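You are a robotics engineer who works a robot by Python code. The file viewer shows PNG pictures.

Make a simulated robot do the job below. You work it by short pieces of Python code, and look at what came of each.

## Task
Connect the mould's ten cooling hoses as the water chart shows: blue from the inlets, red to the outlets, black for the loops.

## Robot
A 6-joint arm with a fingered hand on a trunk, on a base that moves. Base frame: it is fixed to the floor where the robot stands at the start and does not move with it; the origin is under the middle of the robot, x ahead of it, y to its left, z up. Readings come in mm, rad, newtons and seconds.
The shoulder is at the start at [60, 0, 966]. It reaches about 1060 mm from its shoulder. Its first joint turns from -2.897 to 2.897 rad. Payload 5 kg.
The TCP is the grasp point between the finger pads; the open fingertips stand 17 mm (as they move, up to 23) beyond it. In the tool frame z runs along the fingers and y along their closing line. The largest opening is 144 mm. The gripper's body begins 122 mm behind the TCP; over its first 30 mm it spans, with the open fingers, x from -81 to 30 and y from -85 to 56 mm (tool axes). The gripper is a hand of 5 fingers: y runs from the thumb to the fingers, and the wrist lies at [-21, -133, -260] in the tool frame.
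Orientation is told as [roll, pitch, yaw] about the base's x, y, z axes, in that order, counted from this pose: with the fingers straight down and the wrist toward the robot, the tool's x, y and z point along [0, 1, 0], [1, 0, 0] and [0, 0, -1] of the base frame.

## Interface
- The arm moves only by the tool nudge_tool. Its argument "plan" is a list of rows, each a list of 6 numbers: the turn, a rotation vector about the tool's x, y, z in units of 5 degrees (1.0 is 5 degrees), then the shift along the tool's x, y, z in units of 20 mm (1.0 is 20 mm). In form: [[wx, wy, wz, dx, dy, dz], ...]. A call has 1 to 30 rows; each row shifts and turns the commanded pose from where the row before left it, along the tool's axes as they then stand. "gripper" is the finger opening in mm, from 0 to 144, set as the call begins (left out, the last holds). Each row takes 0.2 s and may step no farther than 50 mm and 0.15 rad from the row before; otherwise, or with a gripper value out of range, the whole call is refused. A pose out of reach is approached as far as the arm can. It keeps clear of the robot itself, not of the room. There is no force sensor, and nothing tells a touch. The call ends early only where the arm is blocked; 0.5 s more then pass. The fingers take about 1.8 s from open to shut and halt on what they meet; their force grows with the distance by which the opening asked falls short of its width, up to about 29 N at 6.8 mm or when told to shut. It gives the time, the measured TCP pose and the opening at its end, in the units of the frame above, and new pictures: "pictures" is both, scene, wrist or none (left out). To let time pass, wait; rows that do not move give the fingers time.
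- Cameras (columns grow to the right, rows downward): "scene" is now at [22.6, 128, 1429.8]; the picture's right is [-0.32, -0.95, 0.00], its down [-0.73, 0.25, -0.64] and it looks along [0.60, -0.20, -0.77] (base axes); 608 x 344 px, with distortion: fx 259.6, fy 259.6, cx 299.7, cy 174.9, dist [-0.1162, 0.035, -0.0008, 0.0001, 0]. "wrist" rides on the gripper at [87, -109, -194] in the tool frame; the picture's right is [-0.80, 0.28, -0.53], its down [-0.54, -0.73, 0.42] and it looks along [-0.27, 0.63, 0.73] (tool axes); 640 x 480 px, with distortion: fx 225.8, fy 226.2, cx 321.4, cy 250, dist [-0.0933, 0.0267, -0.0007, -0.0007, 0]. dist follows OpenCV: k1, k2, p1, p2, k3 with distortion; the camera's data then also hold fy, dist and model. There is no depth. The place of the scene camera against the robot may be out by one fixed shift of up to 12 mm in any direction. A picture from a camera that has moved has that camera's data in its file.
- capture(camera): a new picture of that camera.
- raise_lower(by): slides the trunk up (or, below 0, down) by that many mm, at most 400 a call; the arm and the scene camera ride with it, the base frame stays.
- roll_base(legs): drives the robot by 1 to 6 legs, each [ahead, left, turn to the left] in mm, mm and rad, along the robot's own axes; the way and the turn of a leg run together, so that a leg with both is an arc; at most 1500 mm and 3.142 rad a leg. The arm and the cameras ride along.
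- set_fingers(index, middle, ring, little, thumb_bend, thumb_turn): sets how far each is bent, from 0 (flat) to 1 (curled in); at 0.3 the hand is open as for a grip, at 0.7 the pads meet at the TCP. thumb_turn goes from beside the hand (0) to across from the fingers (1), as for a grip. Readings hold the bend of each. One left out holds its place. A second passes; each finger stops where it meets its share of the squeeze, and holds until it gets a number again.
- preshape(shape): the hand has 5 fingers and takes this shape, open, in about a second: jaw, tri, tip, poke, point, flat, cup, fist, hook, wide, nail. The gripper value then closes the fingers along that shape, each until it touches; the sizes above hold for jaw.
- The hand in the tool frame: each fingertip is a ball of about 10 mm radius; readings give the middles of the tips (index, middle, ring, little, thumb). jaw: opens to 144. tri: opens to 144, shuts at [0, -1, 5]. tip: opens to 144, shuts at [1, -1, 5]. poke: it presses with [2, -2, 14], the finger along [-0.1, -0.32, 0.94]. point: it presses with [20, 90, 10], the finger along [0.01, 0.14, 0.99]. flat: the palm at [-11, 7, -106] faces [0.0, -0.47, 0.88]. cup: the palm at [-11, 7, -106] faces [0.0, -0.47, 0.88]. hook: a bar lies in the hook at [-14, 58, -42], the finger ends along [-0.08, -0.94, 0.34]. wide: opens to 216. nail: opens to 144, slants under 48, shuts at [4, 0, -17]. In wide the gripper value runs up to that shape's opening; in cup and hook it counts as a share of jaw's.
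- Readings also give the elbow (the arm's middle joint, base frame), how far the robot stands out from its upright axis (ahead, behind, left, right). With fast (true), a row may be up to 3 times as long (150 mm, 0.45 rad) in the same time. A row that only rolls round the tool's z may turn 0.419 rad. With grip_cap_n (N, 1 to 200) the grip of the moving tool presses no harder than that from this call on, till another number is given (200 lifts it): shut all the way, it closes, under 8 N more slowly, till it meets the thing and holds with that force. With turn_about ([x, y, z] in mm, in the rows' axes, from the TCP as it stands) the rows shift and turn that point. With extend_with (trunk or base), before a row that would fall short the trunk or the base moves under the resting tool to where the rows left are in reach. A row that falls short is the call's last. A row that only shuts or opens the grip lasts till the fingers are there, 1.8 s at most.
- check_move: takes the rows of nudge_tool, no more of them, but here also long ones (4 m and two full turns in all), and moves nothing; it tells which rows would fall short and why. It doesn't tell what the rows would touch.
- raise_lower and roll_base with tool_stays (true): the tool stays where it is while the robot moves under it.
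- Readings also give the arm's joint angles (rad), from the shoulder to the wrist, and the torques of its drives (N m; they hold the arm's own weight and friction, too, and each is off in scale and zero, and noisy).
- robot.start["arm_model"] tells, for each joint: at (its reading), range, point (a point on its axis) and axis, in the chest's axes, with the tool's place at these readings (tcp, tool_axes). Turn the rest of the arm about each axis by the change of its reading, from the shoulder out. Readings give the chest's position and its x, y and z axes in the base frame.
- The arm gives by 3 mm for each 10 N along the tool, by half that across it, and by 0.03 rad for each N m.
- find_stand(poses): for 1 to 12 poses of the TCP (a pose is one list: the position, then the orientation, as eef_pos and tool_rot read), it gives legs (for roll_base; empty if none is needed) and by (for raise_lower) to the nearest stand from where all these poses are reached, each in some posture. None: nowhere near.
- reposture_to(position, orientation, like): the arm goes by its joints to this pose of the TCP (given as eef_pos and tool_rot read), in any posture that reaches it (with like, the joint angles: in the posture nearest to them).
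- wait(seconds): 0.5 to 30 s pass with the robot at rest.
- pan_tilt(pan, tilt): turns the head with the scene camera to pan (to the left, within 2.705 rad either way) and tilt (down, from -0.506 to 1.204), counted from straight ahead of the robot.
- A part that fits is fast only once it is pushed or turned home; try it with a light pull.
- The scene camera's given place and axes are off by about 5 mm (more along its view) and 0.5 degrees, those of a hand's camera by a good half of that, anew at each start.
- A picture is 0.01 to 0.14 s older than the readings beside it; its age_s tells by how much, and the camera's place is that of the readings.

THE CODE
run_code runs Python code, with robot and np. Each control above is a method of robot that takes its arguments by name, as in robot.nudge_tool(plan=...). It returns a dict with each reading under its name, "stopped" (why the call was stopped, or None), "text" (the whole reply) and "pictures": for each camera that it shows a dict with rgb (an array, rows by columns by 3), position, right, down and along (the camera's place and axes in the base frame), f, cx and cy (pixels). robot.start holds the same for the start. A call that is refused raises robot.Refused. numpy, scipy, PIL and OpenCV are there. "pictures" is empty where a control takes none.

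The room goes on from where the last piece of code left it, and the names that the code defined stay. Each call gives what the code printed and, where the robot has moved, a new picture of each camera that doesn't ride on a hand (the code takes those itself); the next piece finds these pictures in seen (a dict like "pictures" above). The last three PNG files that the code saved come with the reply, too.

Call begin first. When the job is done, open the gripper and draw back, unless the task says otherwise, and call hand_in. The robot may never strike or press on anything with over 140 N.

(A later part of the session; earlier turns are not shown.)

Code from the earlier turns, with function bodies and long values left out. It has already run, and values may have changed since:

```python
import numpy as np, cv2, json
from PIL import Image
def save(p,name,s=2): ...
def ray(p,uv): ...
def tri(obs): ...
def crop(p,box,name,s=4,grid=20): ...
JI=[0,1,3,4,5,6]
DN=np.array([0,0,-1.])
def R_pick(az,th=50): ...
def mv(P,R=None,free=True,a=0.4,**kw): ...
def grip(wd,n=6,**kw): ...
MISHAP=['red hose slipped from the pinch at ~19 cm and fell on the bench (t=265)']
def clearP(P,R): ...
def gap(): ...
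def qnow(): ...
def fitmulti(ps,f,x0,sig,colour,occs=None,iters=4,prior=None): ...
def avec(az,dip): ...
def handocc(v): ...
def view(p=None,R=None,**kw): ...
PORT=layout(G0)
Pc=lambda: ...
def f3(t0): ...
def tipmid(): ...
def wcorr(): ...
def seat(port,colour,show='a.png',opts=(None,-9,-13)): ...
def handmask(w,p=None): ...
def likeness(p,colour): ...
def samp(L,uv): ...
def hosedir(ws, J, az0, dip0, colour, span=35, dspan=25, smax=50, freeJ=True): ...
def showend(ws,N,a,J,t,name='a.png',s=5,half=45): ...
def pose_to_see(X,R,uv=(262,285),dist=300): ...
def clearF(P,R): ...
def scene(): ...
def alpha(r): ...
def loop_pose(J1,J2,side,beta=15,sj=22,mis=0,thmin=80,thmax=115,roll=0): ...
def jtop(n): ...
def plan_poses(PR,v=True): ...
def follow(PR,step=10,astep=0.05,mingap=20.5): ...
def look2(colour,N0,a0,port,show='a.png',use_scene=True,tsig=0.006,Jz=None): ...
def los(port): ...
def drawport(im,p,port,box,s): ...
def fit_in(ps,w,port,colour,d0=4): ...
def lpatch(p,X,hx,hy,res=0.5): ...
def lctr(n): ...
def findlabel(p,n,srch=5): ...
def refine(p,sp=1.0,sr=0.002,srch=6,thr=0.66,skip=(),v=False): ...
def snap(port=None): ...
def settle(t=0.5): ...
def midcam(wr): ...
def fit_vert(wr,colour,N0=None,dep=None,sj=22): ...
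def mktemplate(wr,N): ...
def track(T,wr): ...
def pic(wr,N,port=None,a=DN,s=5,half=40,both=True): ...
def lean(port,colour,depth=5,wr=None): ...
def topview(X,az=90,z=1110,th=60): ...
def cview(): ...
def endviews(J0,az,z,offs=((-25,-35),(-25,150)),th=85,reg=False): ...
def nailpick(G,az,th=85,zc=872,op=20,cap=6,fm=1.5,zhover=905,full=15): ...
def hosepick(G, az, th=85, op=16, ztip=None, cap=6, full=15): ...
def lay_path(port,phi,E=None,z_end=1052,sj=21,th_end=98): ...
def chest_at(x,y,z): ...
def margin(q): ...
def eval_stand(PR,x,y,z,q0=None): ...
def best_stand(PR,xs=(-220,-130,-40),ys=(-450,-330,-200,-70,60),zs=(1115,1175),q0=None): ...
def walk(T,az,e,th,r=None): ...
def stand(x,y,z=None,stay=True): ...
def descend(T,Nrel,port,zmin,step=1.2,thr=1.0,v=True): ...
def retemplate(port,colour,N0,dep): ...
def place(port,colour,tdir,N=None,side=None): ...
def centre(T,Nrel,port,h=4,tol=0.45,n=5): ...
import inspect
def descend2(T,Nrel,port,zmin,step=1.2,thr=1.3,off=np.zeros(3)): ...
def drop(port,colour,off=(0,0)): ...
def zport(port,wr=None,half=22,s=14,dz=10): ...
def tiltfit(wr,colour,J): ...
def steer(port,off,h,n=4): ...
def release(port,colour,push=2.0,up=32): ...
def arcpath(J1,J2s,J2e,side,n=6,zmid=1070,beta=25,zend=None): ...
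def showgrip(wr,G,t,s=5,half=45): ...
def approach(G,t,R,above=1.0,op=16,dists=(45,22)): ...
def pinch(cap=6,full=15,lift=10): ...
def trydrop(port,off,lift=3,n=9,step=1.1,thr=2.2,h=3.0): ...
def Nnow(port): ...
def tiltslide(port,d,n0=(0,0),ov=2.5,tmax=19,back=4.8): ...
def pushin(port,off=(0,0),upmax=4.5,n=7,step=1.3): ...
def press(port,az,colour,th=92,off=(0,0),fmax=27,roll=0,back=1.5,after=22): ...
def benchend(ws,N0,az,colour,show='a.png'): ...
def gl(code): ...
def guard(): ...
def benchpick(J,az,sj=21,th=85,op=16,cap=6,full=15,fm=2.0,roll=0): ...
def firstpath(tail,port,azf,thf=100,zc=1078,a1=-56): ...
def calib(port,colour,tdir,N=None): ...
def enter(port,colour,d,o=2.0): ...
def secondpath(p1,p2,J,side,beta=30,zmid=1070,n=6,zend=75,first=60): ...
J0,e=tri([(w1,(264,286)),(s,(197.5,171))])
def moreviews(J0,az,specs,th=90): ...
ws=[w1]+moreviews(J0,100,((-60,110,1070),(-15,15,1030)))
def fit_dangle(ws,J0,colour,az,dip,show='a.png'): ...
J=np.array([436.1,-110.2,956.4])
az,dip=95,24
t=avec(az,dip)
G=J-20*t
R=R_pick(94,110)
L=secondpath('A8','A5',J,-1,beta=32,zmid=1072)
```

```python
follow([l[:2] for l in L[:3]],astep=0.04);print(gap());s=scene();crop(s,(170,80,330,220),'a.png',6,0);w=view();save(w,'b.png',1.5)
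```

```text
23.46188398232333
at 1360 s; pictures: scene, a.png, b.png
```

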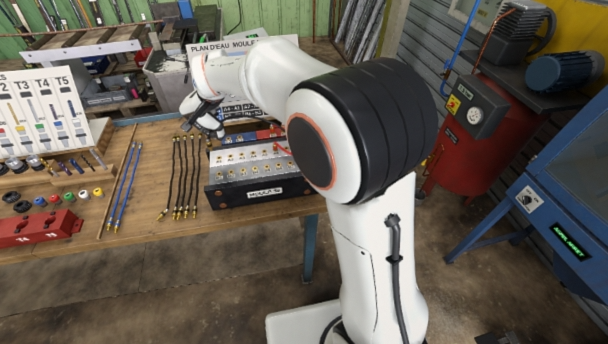

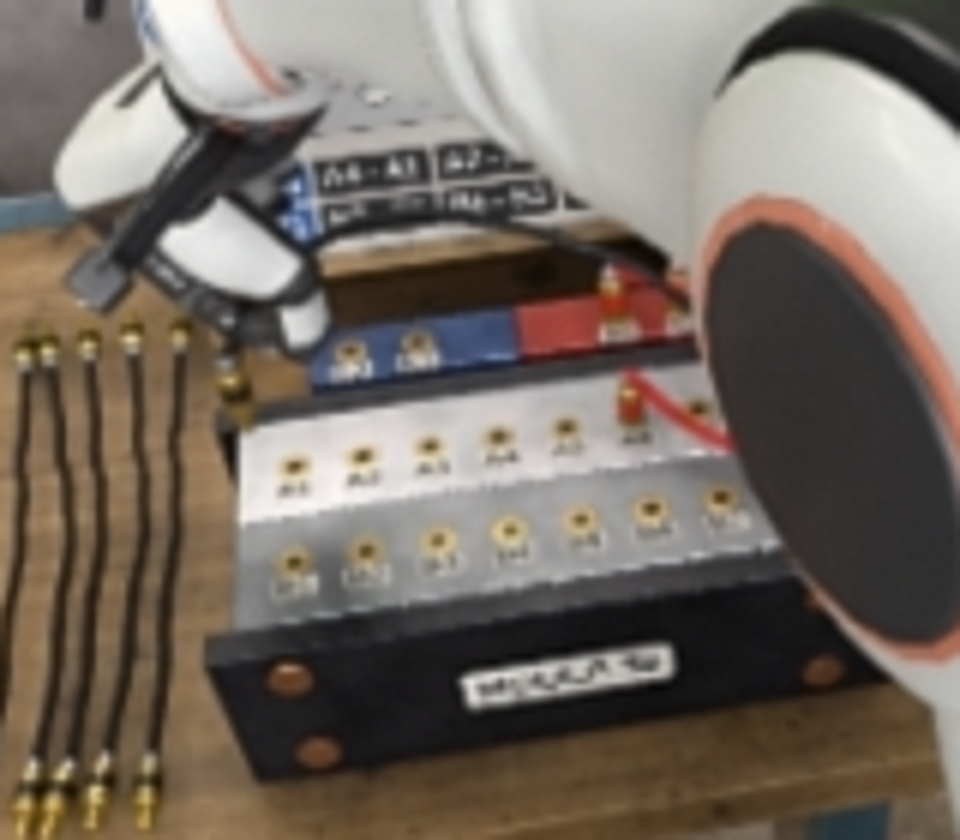

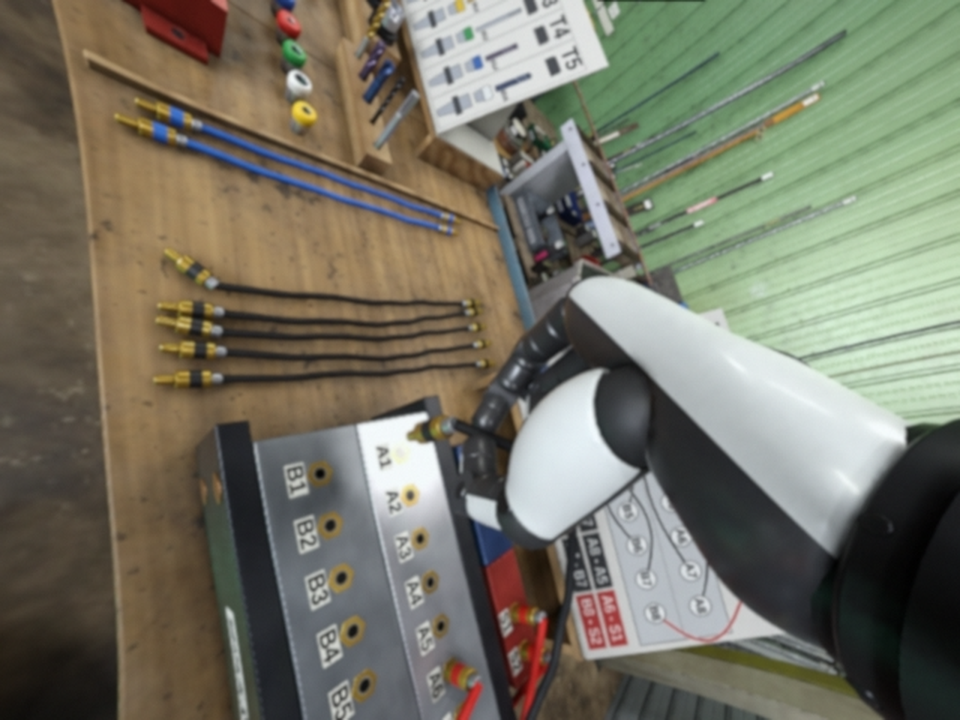

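```python
follow([l[:2] for l in L[3:]],astep=0.04);print(gap());settle(1.0);wr=snap('A5');save(wr,'a.png',1.5)
N,e=fit_vert(wr,'black');print(wr['n'],N-PORT['A5'],e,N+[0,0,48]-midcam(wr)[0],wr['position']-PORT['A5']);Image.fromarray(pic(wr,N,'A5',half=55)).save('b.png')
```

```text
23.66791076542245
23 [ 4.84 -1.62 27.3 ] 0.2583151161670685 [-10.01   0.08 -15.33] [-132.81 -109.51  217.21]
at 1370 s; pictures: scene, a.png, b.png
```

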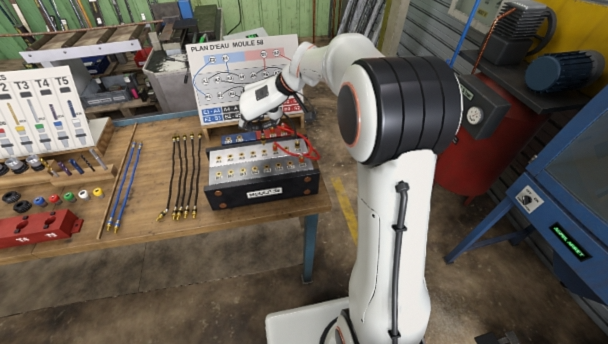

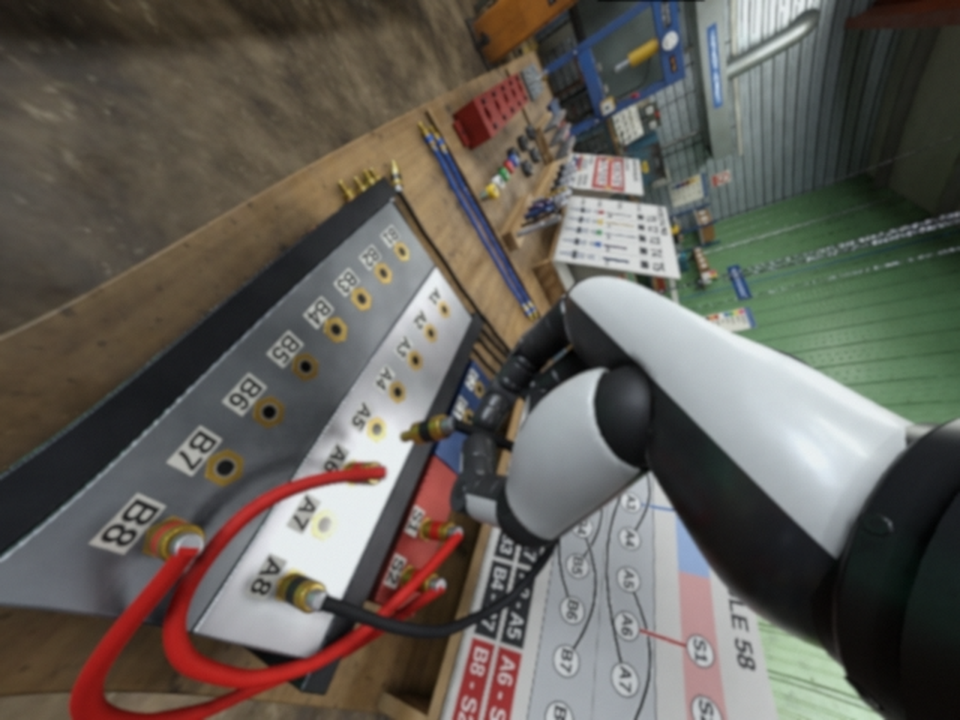

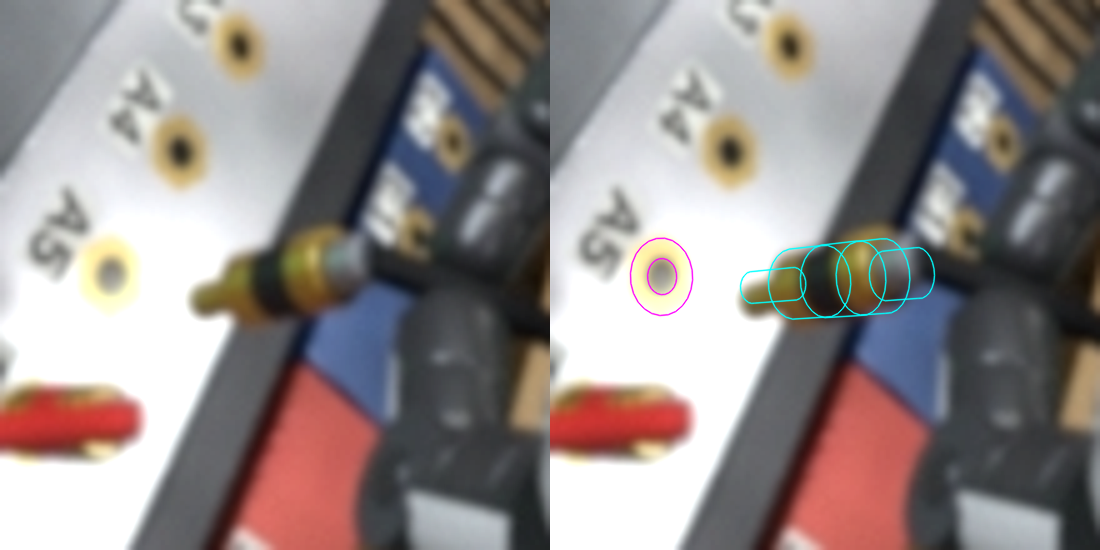

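```python
ims=[]
for k in range(4):
    settle(0.6);wr=snap('A5');N,e=fit_vert(wr,'black',N);N2,a2,e2=tiltfit(wr,'black',N+[0,0,48]);print(N-PORT['A5'],'%.2f'%e,N2-N,'%.2f'%e2);ims.append(pic(wr,N,'A5',half=30,s=6)[:,360:])
Image.fromarray(np.hstack(ims)).save('a.png')
```

```text
[-0.65 -1.56 32.15] 0.16 [0.42 0.84 0.01] 0.15
[ 0.18 -1.59 31.38] 0.15 [0.5  0.45 0.  ] 0.14
[ 0.41 -1.59 31.12] 0.15 [0.61 0.35 0.01] 0.14
[ 0.39 -1.61 31.16] 0.15 [0.63 0.35 0.01] 0.14
at 1377 s; pictures: scene, a.png
```

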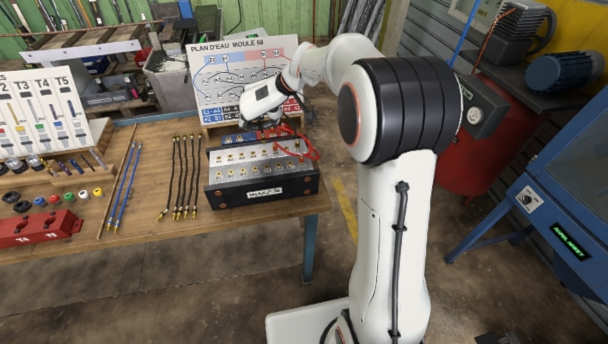

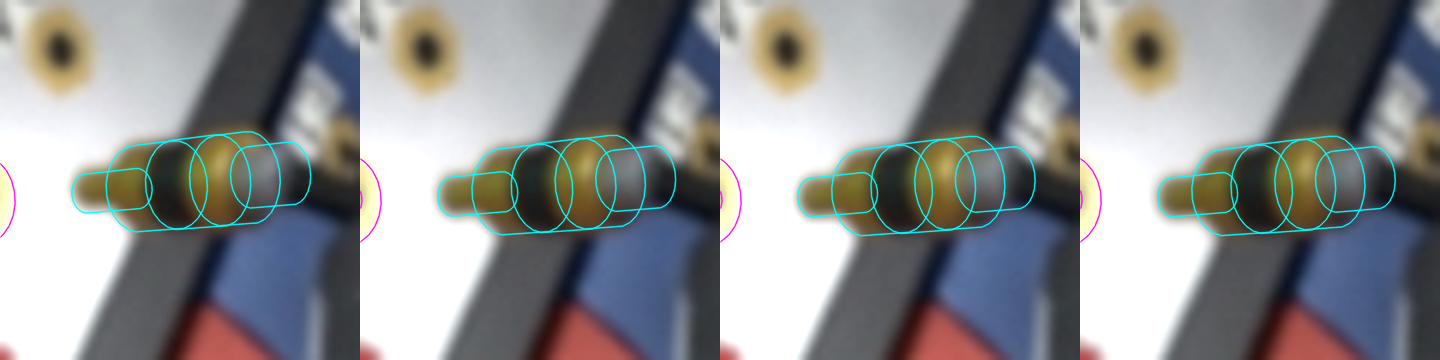

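```python
src=inspect.getsource(calib).replace('settle(0.8)','settle(1.5)').replace('settle(1.0)','settle(2.0)');exec(src)
calib('A5','black',(-11,-3),N);dep=enter('A5','black',(-0.92,-0.38))
```

```text
marks 22 at [-10.51  -1.85   7.21] e 0.13 swivel-tips [-14.37   0.11 -11.74] gap 23.7
   6.0:-0.0/0.8 5.1:-0.2/0.3 4.0:0.0/0.6 2.9:-0.0/0.2 1.7:0.1/0.0 0.1:-0.0/0.2 -1.1:-0.0/0.1 -2.4:0.3/-0.1 -3.0:0.7/-0.1 -4.2:1.7/-0.0
touch at -2.5
steer [-12.17  -3.83   3.86] 0
steer [-1.97 -1.07  2.42] 3
   1.2:0.3/0.0 1.3:0.3/0.0 -0.7:0.6/0.0 -1.3:1.0/0.2 -2.2:2.1/0.2
A5 first depth 0.6 xy [-2.79 -0.54]
tilted [-19.15  -7.92  -9.96] gap 23.7
back [-0.13 -0.29 -3.04] 1.8/-0.5 depth 1.2 gap 23.7
at 1415 s; pictures: scene, b.png, a.png
```

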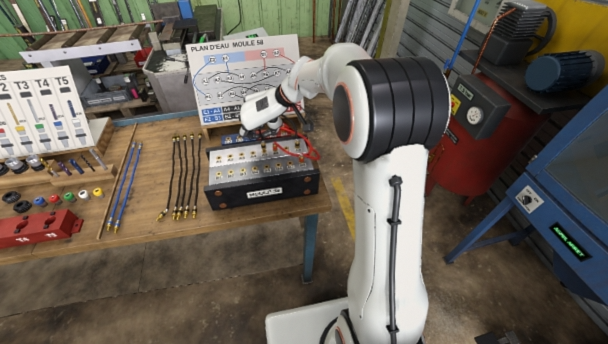

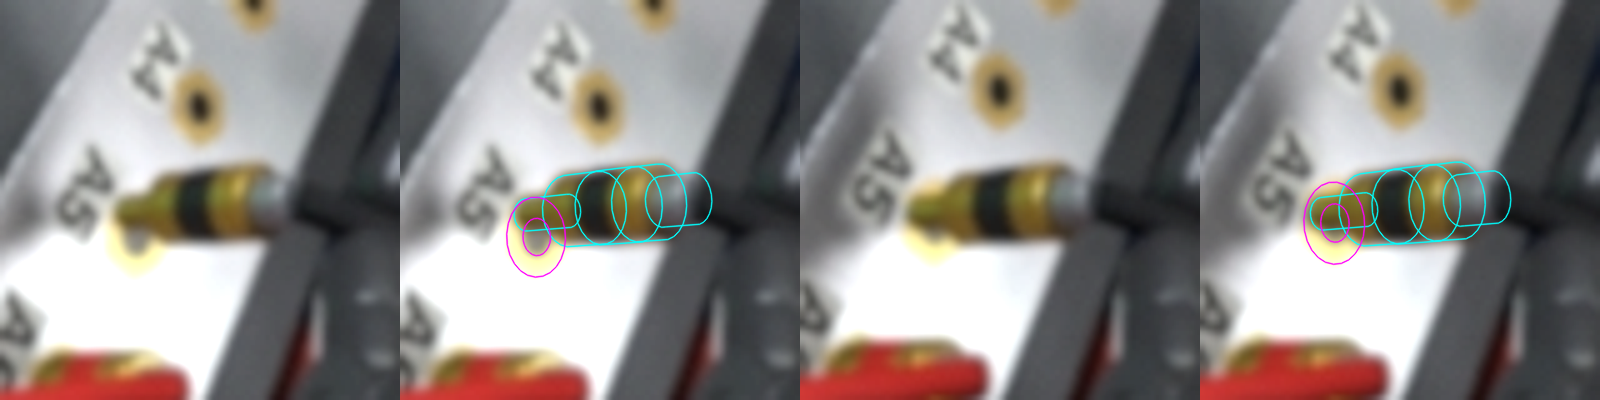

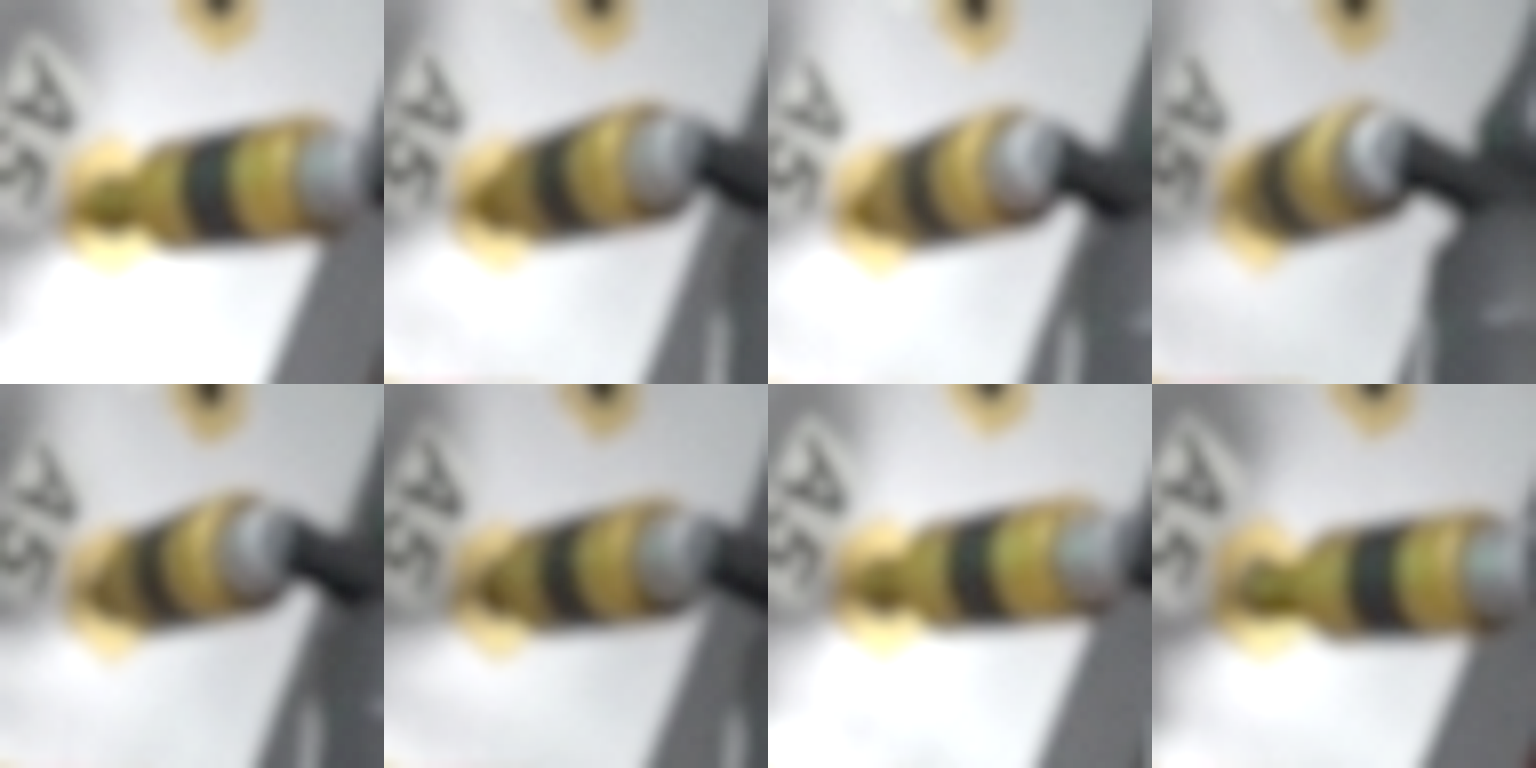

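```python
dep=pushin('A5',(0,0),upmax=5.0,n=8)
```

```text
(0.3,0.2) d2.8 u1.7/-0.5 g23.7 (0.2,0.2) d3.5 u2.1/-0.7 g23.7 (-0.0,0.0) d4.1 u2.9/-0.7 g23.7 (0.1,-0.1) d4.3 u4.2/-1.0 g23.7 (-0.4,-0.2) d4.3 u4.7/-1.0 g23.7 (0.5,0.0) d4.5 u6.1/-1.3 g24.1
at 1420 s; pictures: scene, a.png
```

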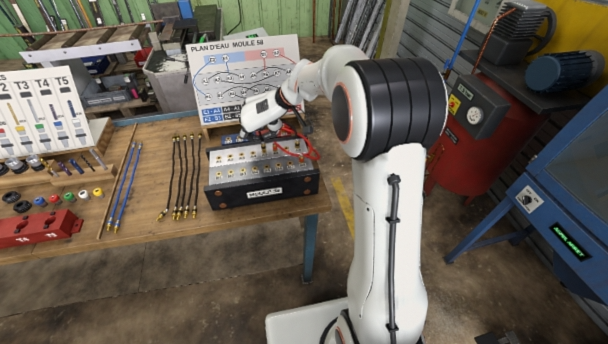

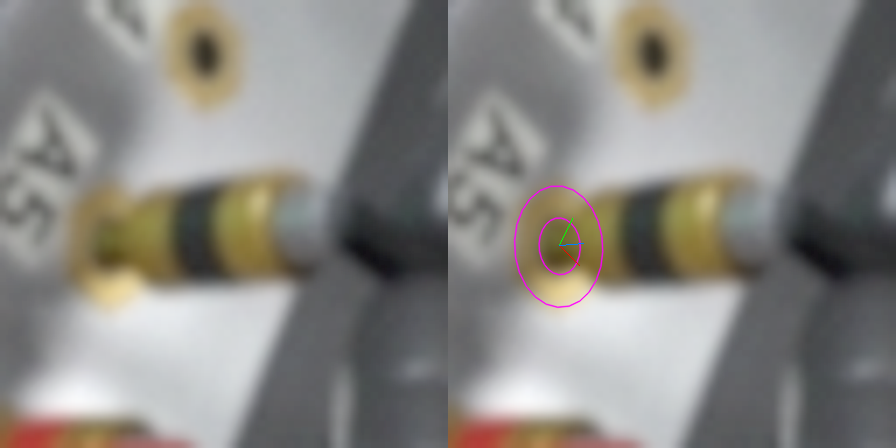

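```python
top=release('A5','black',push=1.0);print(qnow()[JI])
for az in (180,195,150):print(az,clearP(PORT['A5']+[0,6,42],R_pick(az,92)))
```

```text
gap 24.1
lean: top at [-5.19 -4.73 42.42] e 0.16
[ 0.01  0.36  1.69  0.61  1.05 -2.52]
180 ((59.2, 'mould', 'thumb'), array([ 0.  ,  0.63,  1.33,  0.26,  1.48, -2.27]), np.float64(0.0))
195 ((59.2, 'mould', 'thumb'), array([-0.01,  0.73,  1.15,  0.11,  1.73, -2.52]), np.float64(0.0))
150 ((59.2, 'mould', 'thumb'), array([-0.01,  0.44,  1.62,  0.48,  0.98, -1.75]), np.float64(0.0))
at 1428 s; pictures: scene, a.png
```

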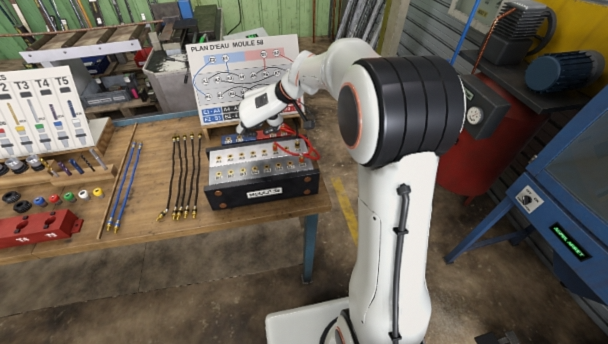

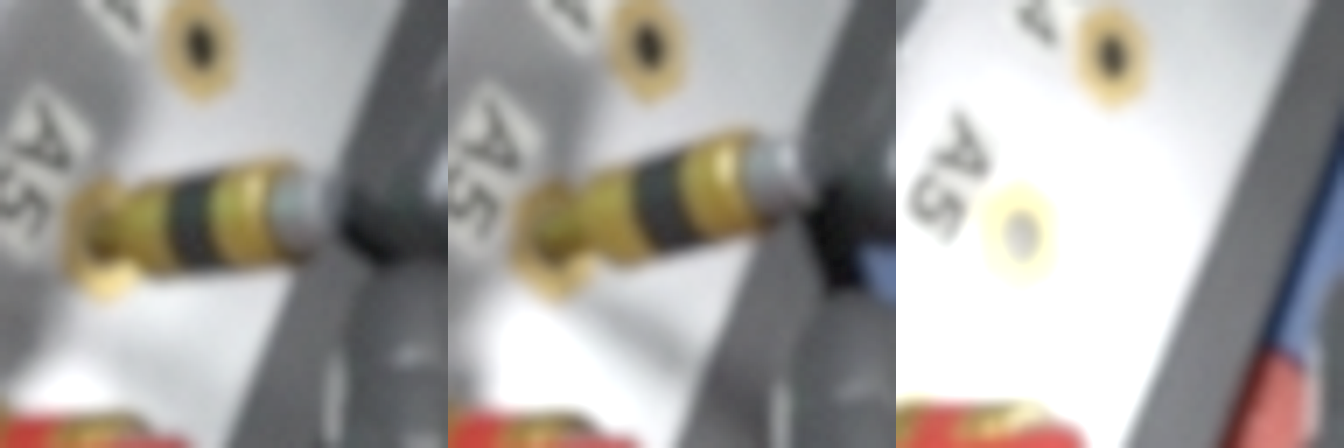

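```python
mv(Pc()+[-20,0,50],R_pick(170,95),astep=0.08);w=refine(cview());save(w,'a.png',2);s=scene();crop(s,(180,80,340,220),'b.png',6,0)
```

```text
at 1430 s; pictures: scene, a.png, b.png
```

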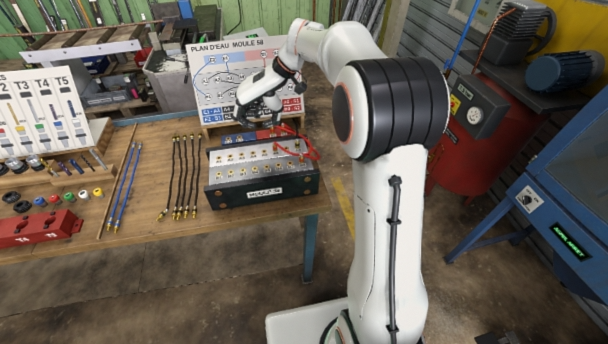

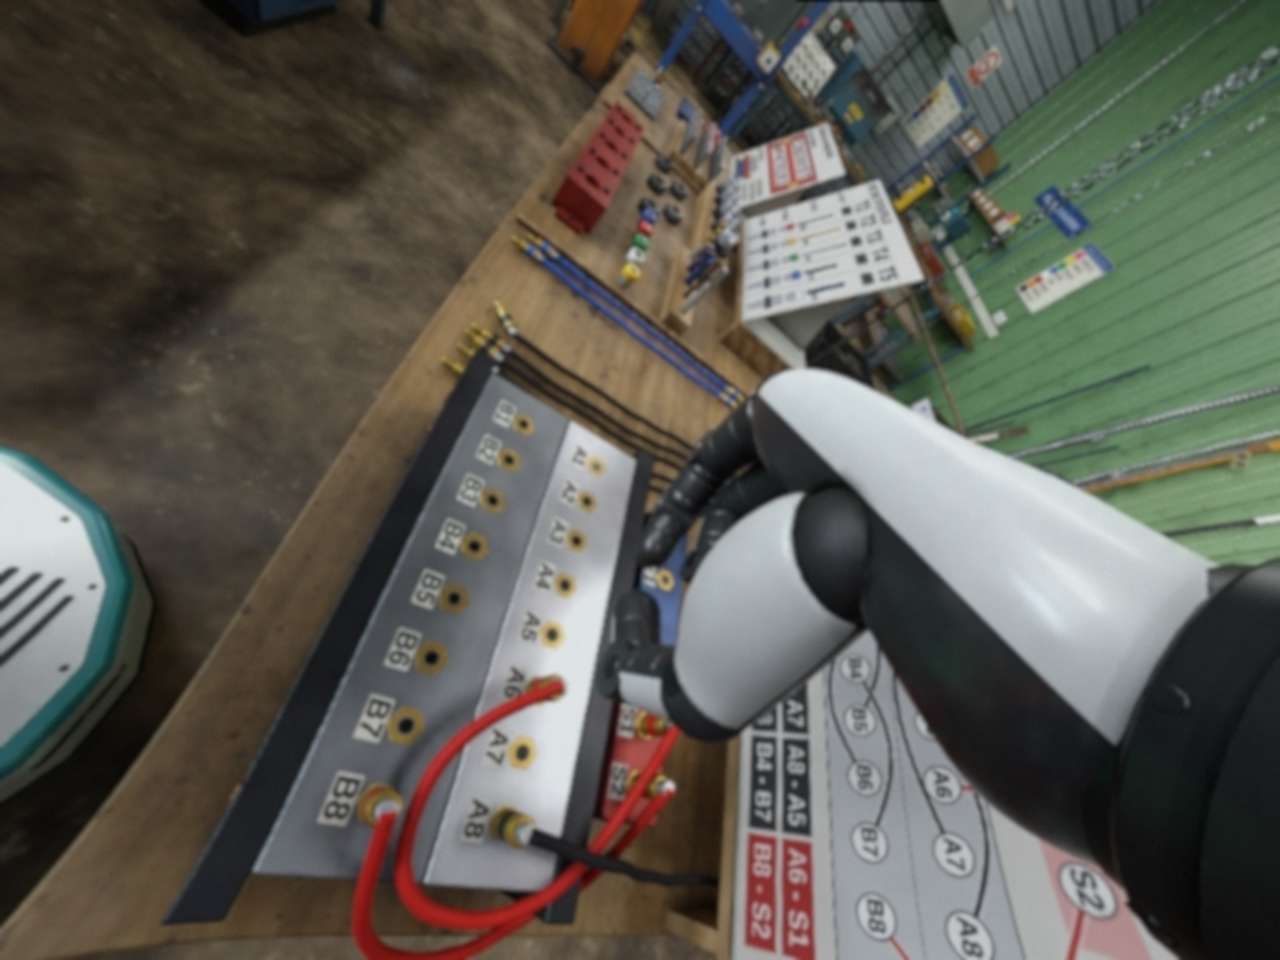

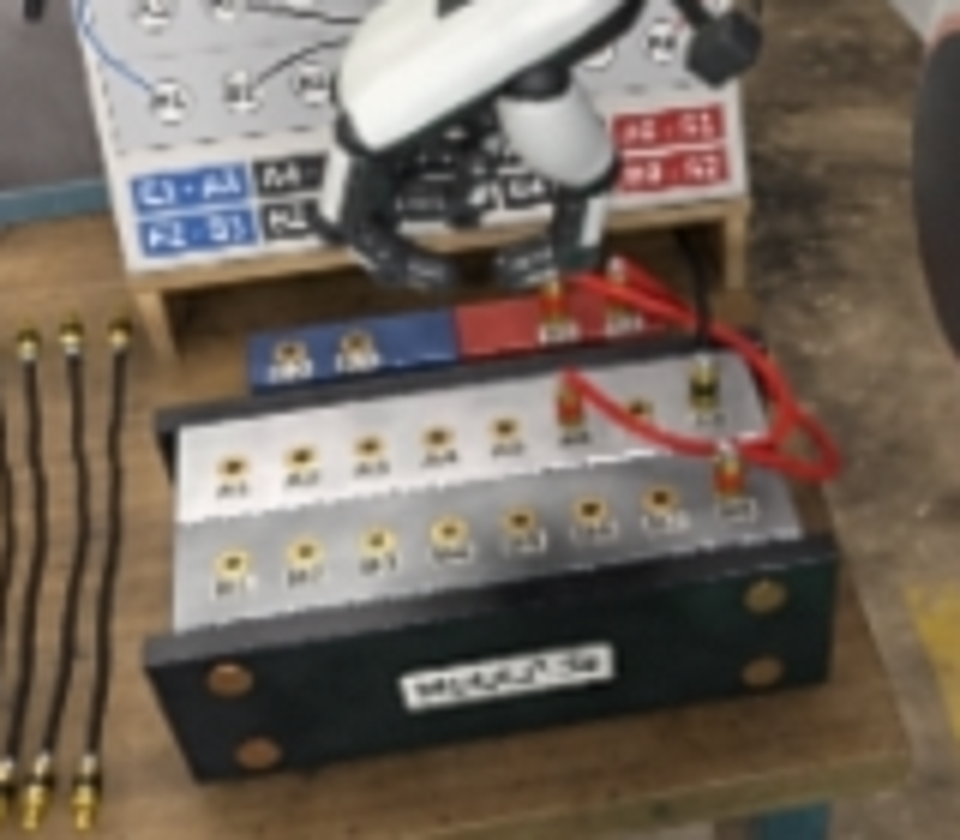

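```python
MISHAP.append('black plug sprang out of A5 on release before it was pressed home; the hose whipped back and its free end landed on the bench under the chart stand')
PRv=[(np.array([480,-350,1130.]),R_pick(110,88)),(np.array([500,-380,1130.]),R_pick(50,85)),(np.array([530,-440,1100.]),R_pick(0,85))];plan_poses(PRv)
for P,R in PRv[:2]: mv(P,R,astep=0.08)
w1=refine(cview());mv(*PRv[2],astep=0.08);w2=refine(cview());print(w1['n'],w2['n']);save(w1,'a.png',2);save(w2,'b.png',2)
```

```text
[ 480. -350. 1130.] [-0.06  0.21  1.65  0.11  0.81 -0.67] 0.000 0.16 (176.0, 'mould', 'thumb') (np.float64(146.0), 'mould')
[ 500. -380. 1130.] [-0.24  0.25  1.59 -0.88  1.07  0.96] 0.000 0.18 (176.0, 'mould', 'thumb') (np.float64(146.0), 'mould')
[ 530. -440. 1100.] [-0.24  0.63  1.12 -1.21  1.81  1.35] 0.000 0.09 (146.0, 'mould', 'thumb') (np.float64(116.1), 'plateB')
23 None
16 6
at 1440 s; pictures: scene, a.png, b.png
```

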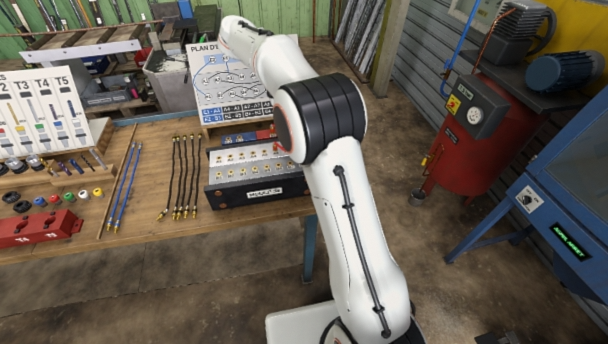

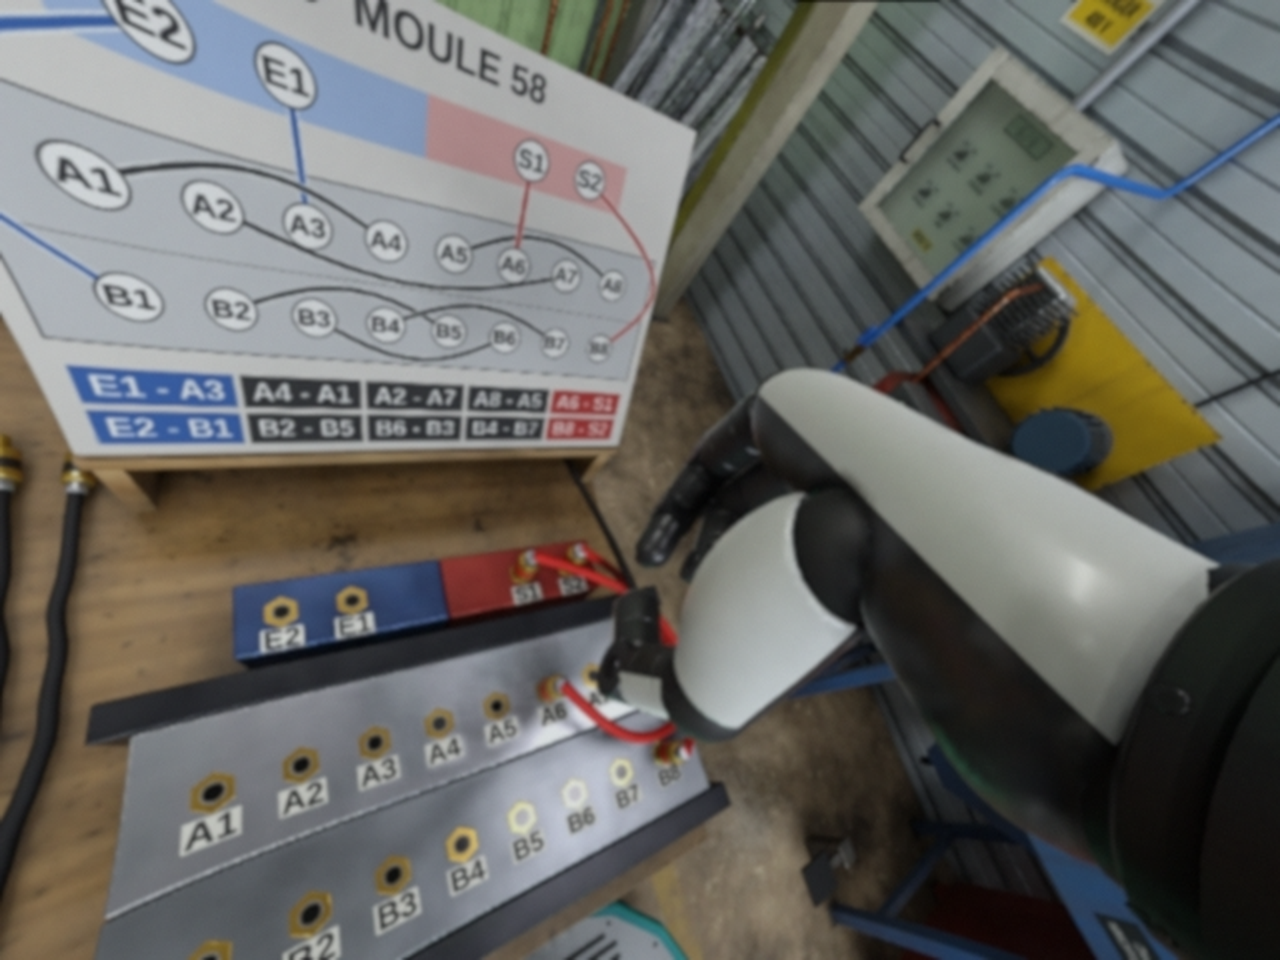

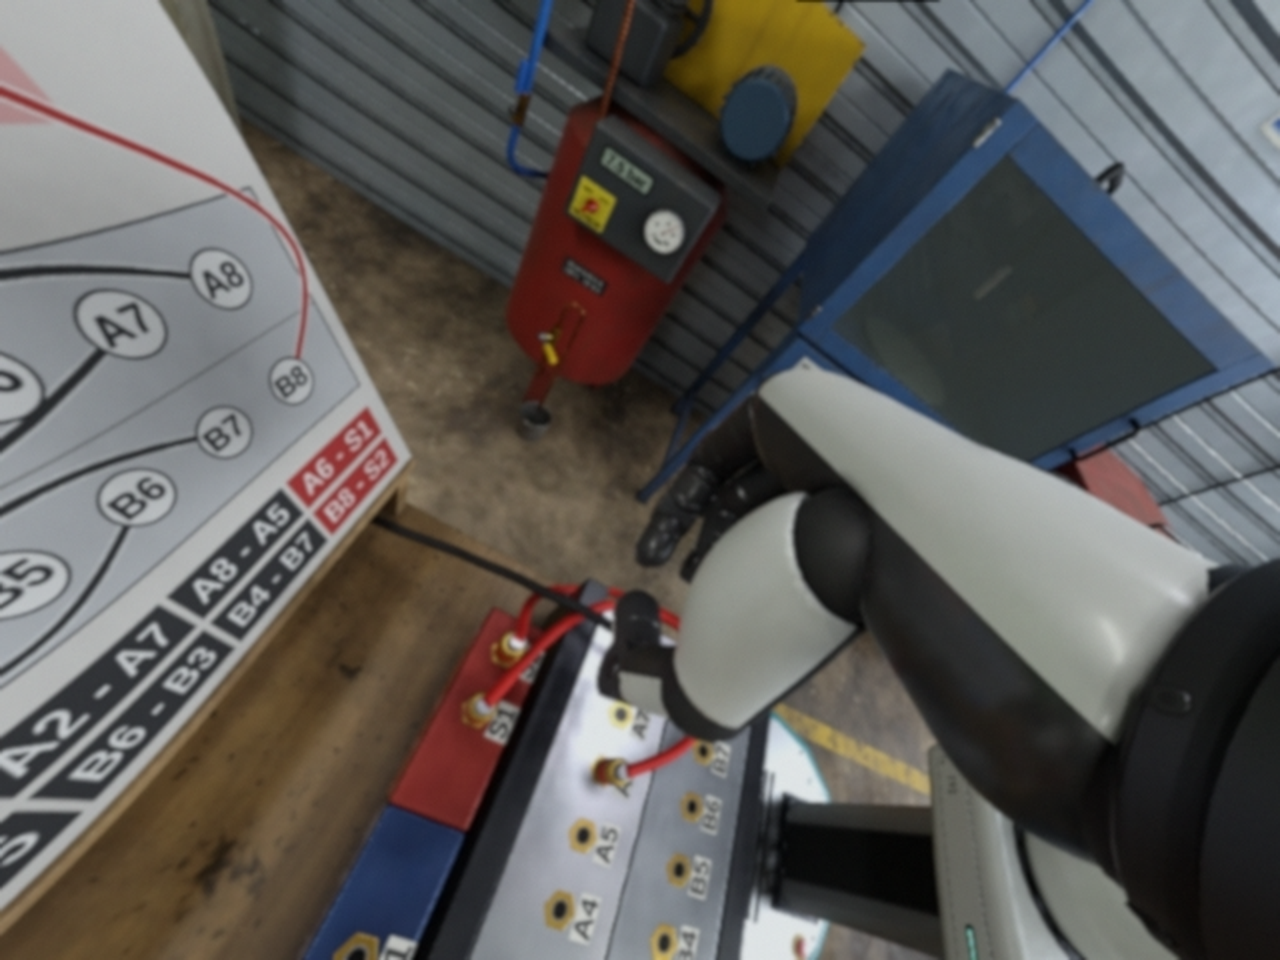

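```python
P=np.array([520,-590,1080.]);R=R_pick(5,85);print(clearP(P,R));mv(P,R);w3=cview();save(w3,'a.png',2)
crop(w2,(170,230,330,340),'b.png',6,10)
```

```text
((129.8, 'plateB', 'thumb'), array([ 0.  ,  0.51,  1.36, -1.1 ,  1.43,  1.32]), np.float64(0.0))
at 1442 s; pictures: scene, a.png, b.png
```

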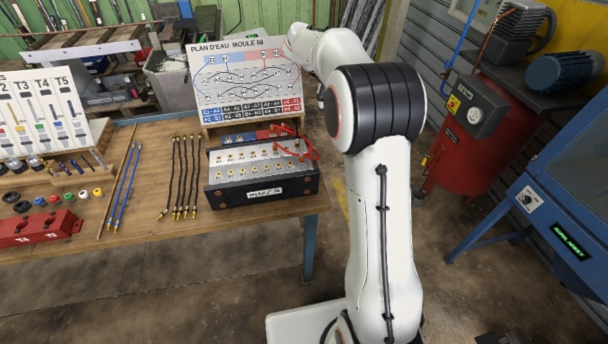

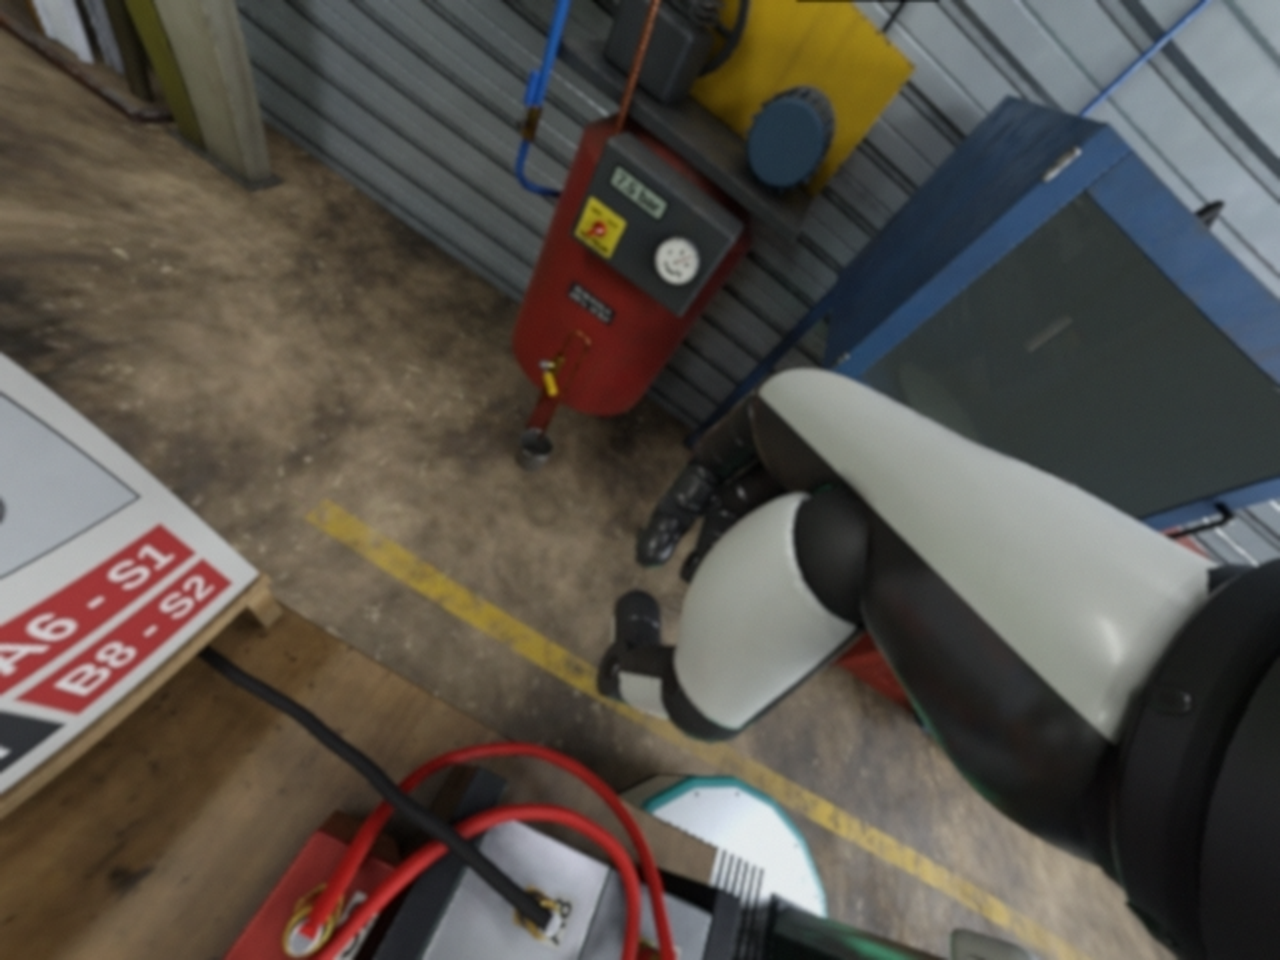

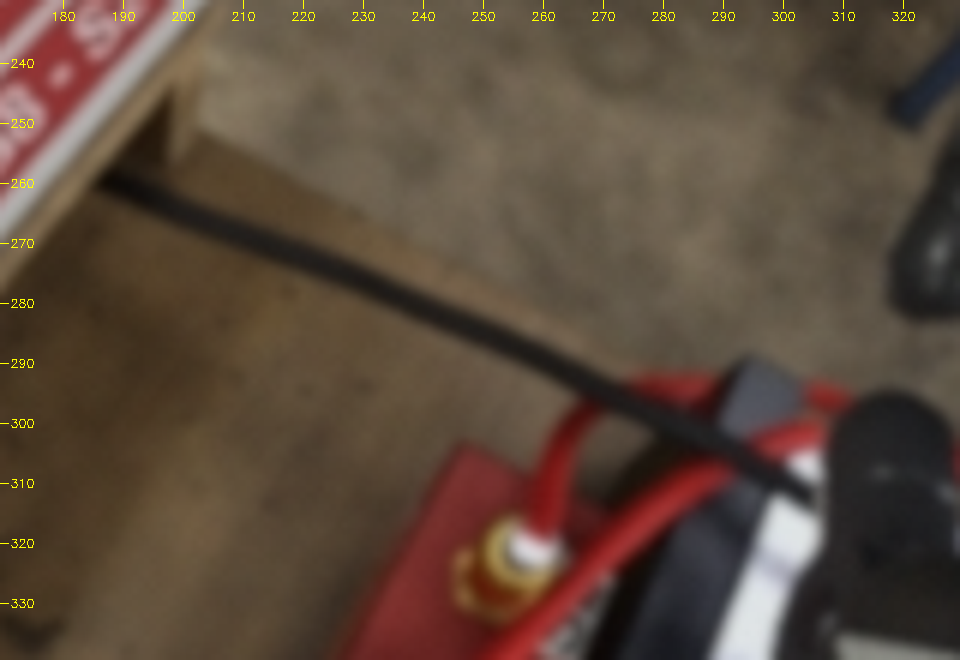

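```python
def curve3(wa,pa,wb,pb):
    pb=np.array(pb,float);sb=np.r_[0,np.cumsum(np.linalg.norm(np.diff(pb,axis=0),axis=1))];u=np.linspace(0,sb[-1],300);PB=np.stack([np.interp(u,sb,pb[:,0]),np.interp(u,sb,pb[:,1])],1);out=[]
    for p_ in pa:
        best=None
        for q_ in PB:
            o1,d1=ray(wa,p_);o2,d2=ray(wb,q_);n_=np.cross(d1,d2);dist=abs((o2-o1)@n_)/np.linalg.norm(n_)
            if best is None or dist<best[0]:best=(dist,q_)
        X=tri([(wa,p_),(wb,best[1])])[0];out.append(X);print(X,'%.1f'%best[0])
    return np.array(out)
X=curve3(w2,[(200,264.5),(215,270.5),(230,276.5),(245,283),(260,290),(275,297.5),(290,304.5)],w3,[(102,326),(120,339),(140,351),(160,365),(180,381),(200,400),(225,418),(250,440),(273,459)])
```

```text
[ 673.16 -476.86  921.57] 0.3
[ 647.52 -476.04  930.83] 0.3
[ 622.47 -474.56  941.3 ] 0.1
[ 597.8  -471.91  952.39] 0.0
[ 573.86 -468.    964.43] 0.2
[ 550.44 -463.54  975.73] 0.0
[ 527.69 -461.    983.96] 0.2
at 1442 s; pictures: none, as the robot has not moved
```

```python
G=np.array([622,-474.5,941.5]);Rc=R_pick(-4,102);Pg=G+13*Rc[:,2]
PRc=[(Pg-110*Rc[:,2],Rc),(Pg,Rc),(np.array([605,-468,985.]),R_pick(-4,102)),(np.array([585,-445,1045.]),R_pick(5,100)),(np.array([570,-400,1070.]),R_pick(22,100)),(np.array([565,-340,1075.]),R_pick(45,100)),(np.array([565,-260,1078.]),R_pick(62,100)),(np.array([535,-190,1075.]),R_pick(76,100)),(np.array([445,-172,1068.]),R_pick(95,100)),(np.array([442,-168,1000.]),R_pick(95,100))]
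plan_poses(PRc)
```

```text
[ 642. -476. 1036.] [-0.14  1.35  0.03 -1.47  2.47  0.68] 0.293 0.65 (29.6, 'wchart', 'cam') (np.float64(75.9), 'manifold')
[ 619. -474.  929.] [-0.14  1.48  0.03 -1.45  2.37  0.75] 0.255 0.03 (-1.5, 'wchart', 'cam') (np.float64(23.2), 'manifold')
[ 605. -468.  985.] [-0.15  1.4   0.03 -1.55  2.49  0.63] 0.151 0.06 (37.8, 'wchart', 'cam') (np.float64(12.9), 'manifold')
[ 585. -445. 1045.] [-0.2   1.28  0.12 -1.6   2.44  0.5 ] 0.106 0.09 (90.1, 'manifold', 'thumb') (np.float64(63.1), 'manifold')
[ 570. -400. 1070.] [-0.26  1.56  0.03 -2.19  2.86 -0.5 ] 0.918 0.59 (56.2, 'mould', 'forearm') (np.float64(85.9), 'manifold')
[ 565. -340. 1075.] [-0.32  1.68  0.03 -2.23  2.86 -1.05] 1.423 0.13 (-13.0, 'manifold', 'forearm') (np.float64(90.9), 'manifold')
[ 565. -260. 1078.] [-0.4   1.7   0.03 -2.14  2.86 -1.24] 1.592 0.07 (-25.8, 'mould', 'forearm') (np.float64(93.9), 'manifold')
[ 535. -190. 1075.] [-0.48  1.71  0.03 -2.1   2.86 -1.48] 1.723 0.09 (-35.5, 'mould', 'forearm') (np.float64(90.9), 'manifold')
[ 445. -172. 1068.] [-0.48  1.68  0.03 -2.11  2.86 -2.11] 1.928 0.17 (-14.6, 'mould', 'forearm') (np.float64(83.9), 'mould')
[ 442. -168. 1000.] [-0.46  1.81  0.03 -2.08  2.86 -2.19] 2.105 0.04 (-58.0, 'mould', 'forearm') (np.float64(15.9), 'mould')
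27 row 3, 4 (row 3: the arm is stretched; short by 25.0 mm and 0.052 rad; another posture of the arm reaches the last pose; with extend_with the robot looks for a place from which the rows are in reach)
at 1442 s; pictures: scene
```

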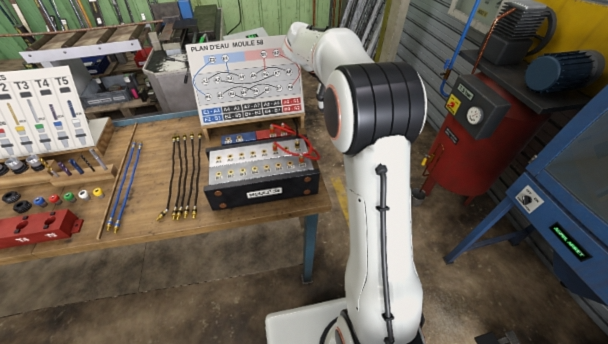

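```python
G=np.array([626,-474.8,939.8]);Rc=R_pick(12,90);Pg=G+13*Rc[:,2]
PRc=[(Pg-120*Rc[:,2],Rc),(Pg,Rc),(np.array([612,-468,985.]),R_pick(10,92)),(np.array([588,-445,1045.]),R_pick(10,95)),(np.array([570,-400,1070.]),R_pick(22,98)),(np.array([565,-340,1075.]),R_pick(45,100)),(np.array([565,-260,1078.]),R_pick(62,100)),(np.array([535,-190,1075.]),R_pick(76,100)),(np.array([445,-172,1068.]),R_pick(95,100)),(np.array([442,-168,1000.]),R_pick(95,100))]
print(best_stand(PRc,xs=(-170,-130,-90),ys=(-520,-450),zs=(1112,)))
```

```text
z 1112 x -170 [0.51 0.53]
z 1112 x -130 [0.56 0.44]
z 1112 x -90 [0.49 0.36]
(np.float64(0.5636104746919648), -130, -520, 1112)
at 1442 s; pictures: none, as the robot has not moved
```

```python
stand(-130,-470,1112);plan_poses(PRc)
grip(22,n=4,grip_cap_n=8);mv(*PRc[0]);mv(Pg-45*Rc[:,2],Rc,step=12);settle();wr=snap();Image.fromarray(showgrip(wr,G,avec(-4,23),s=6,half=55)).save('a.png')
```

```text
stand [-135.2, -465.5, 0.004] [-129.9, -467.8, 1112.4] [-0.01  0.28  1.68 -1.09  1.35  1.43]
[ 626. -475. 1047.] [-0.18  0.67  1.18 -1.14  1.59  1.25] 0.000 0.10 (95.9, 'manifold', 'thumb') (np.float64(72.6), 'manifold')
[ 626. -475.  927.] [-0.18  0.78  1.29 -1.1   1.36  1.49] 0.000 0.06 (3.1, 'manifold', 'thumb') (np.float64(15.0), 'manifold')
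[ 612. -468.  985.] [-0.19  0.72  1.25 -1.13  1.54  1.36] 0.000 0.06 (33.4, 'manifold', 'thumb') (np.float64(14.2), 'manifold')
[ 588. -445. 1045.] [-0.24  0.65  1.21 -1.18  1.74  1.21] 0.000 0.07 (90.7, 'manifold', 'thumb') (np.float64(63.0), 'manifold')
[ 570. -400. 1070.] [-0.31  0.57  1.28 -1.18  1.7   1.08] 0.000 0.04 (115.4, 'manifold', 'thumb') (np.float64(85.9), 'manifold')
[ 565. -340. 1075.] [-0.4   0.48  1.4  -1.12  1.46  0.94] 0.000 0.05 (120.1, 'plateB', 'thumb') (np.float64(90.9), 'manifold')
[ 565. -260. 1078.] [-0.5   0.47  1.41 -1.07  1.31  0.84] 0.000 0.05 (123.1, 'mould', 'thumb') (np.float64(93.9), 'manifold')
[ 535. -190. 1075.] [-0.6   0.42  1.49 -1.02  1.17  0.78] 0.000 0.05 (120.1, 'mould', 'thumb') (np.float64(90.9), 'manifold')
[ 445. -172. 1068.] [-0.67  0.17  1.85 -0.94  0.89  0.73] 0.000 0.10 (113.1, 'mould', 'thumb') (np.float64(83.9), 'mould')
[ 442. -168. 1000.] [-0.68  0.25  1.92 -1.03  0.76  0.94] 0.000 0.08 (45.1, 'mould', 'thumb') (np.float64(15.9), 'mould')
26 None
at 1450 s; pictures: scene, a.png
```

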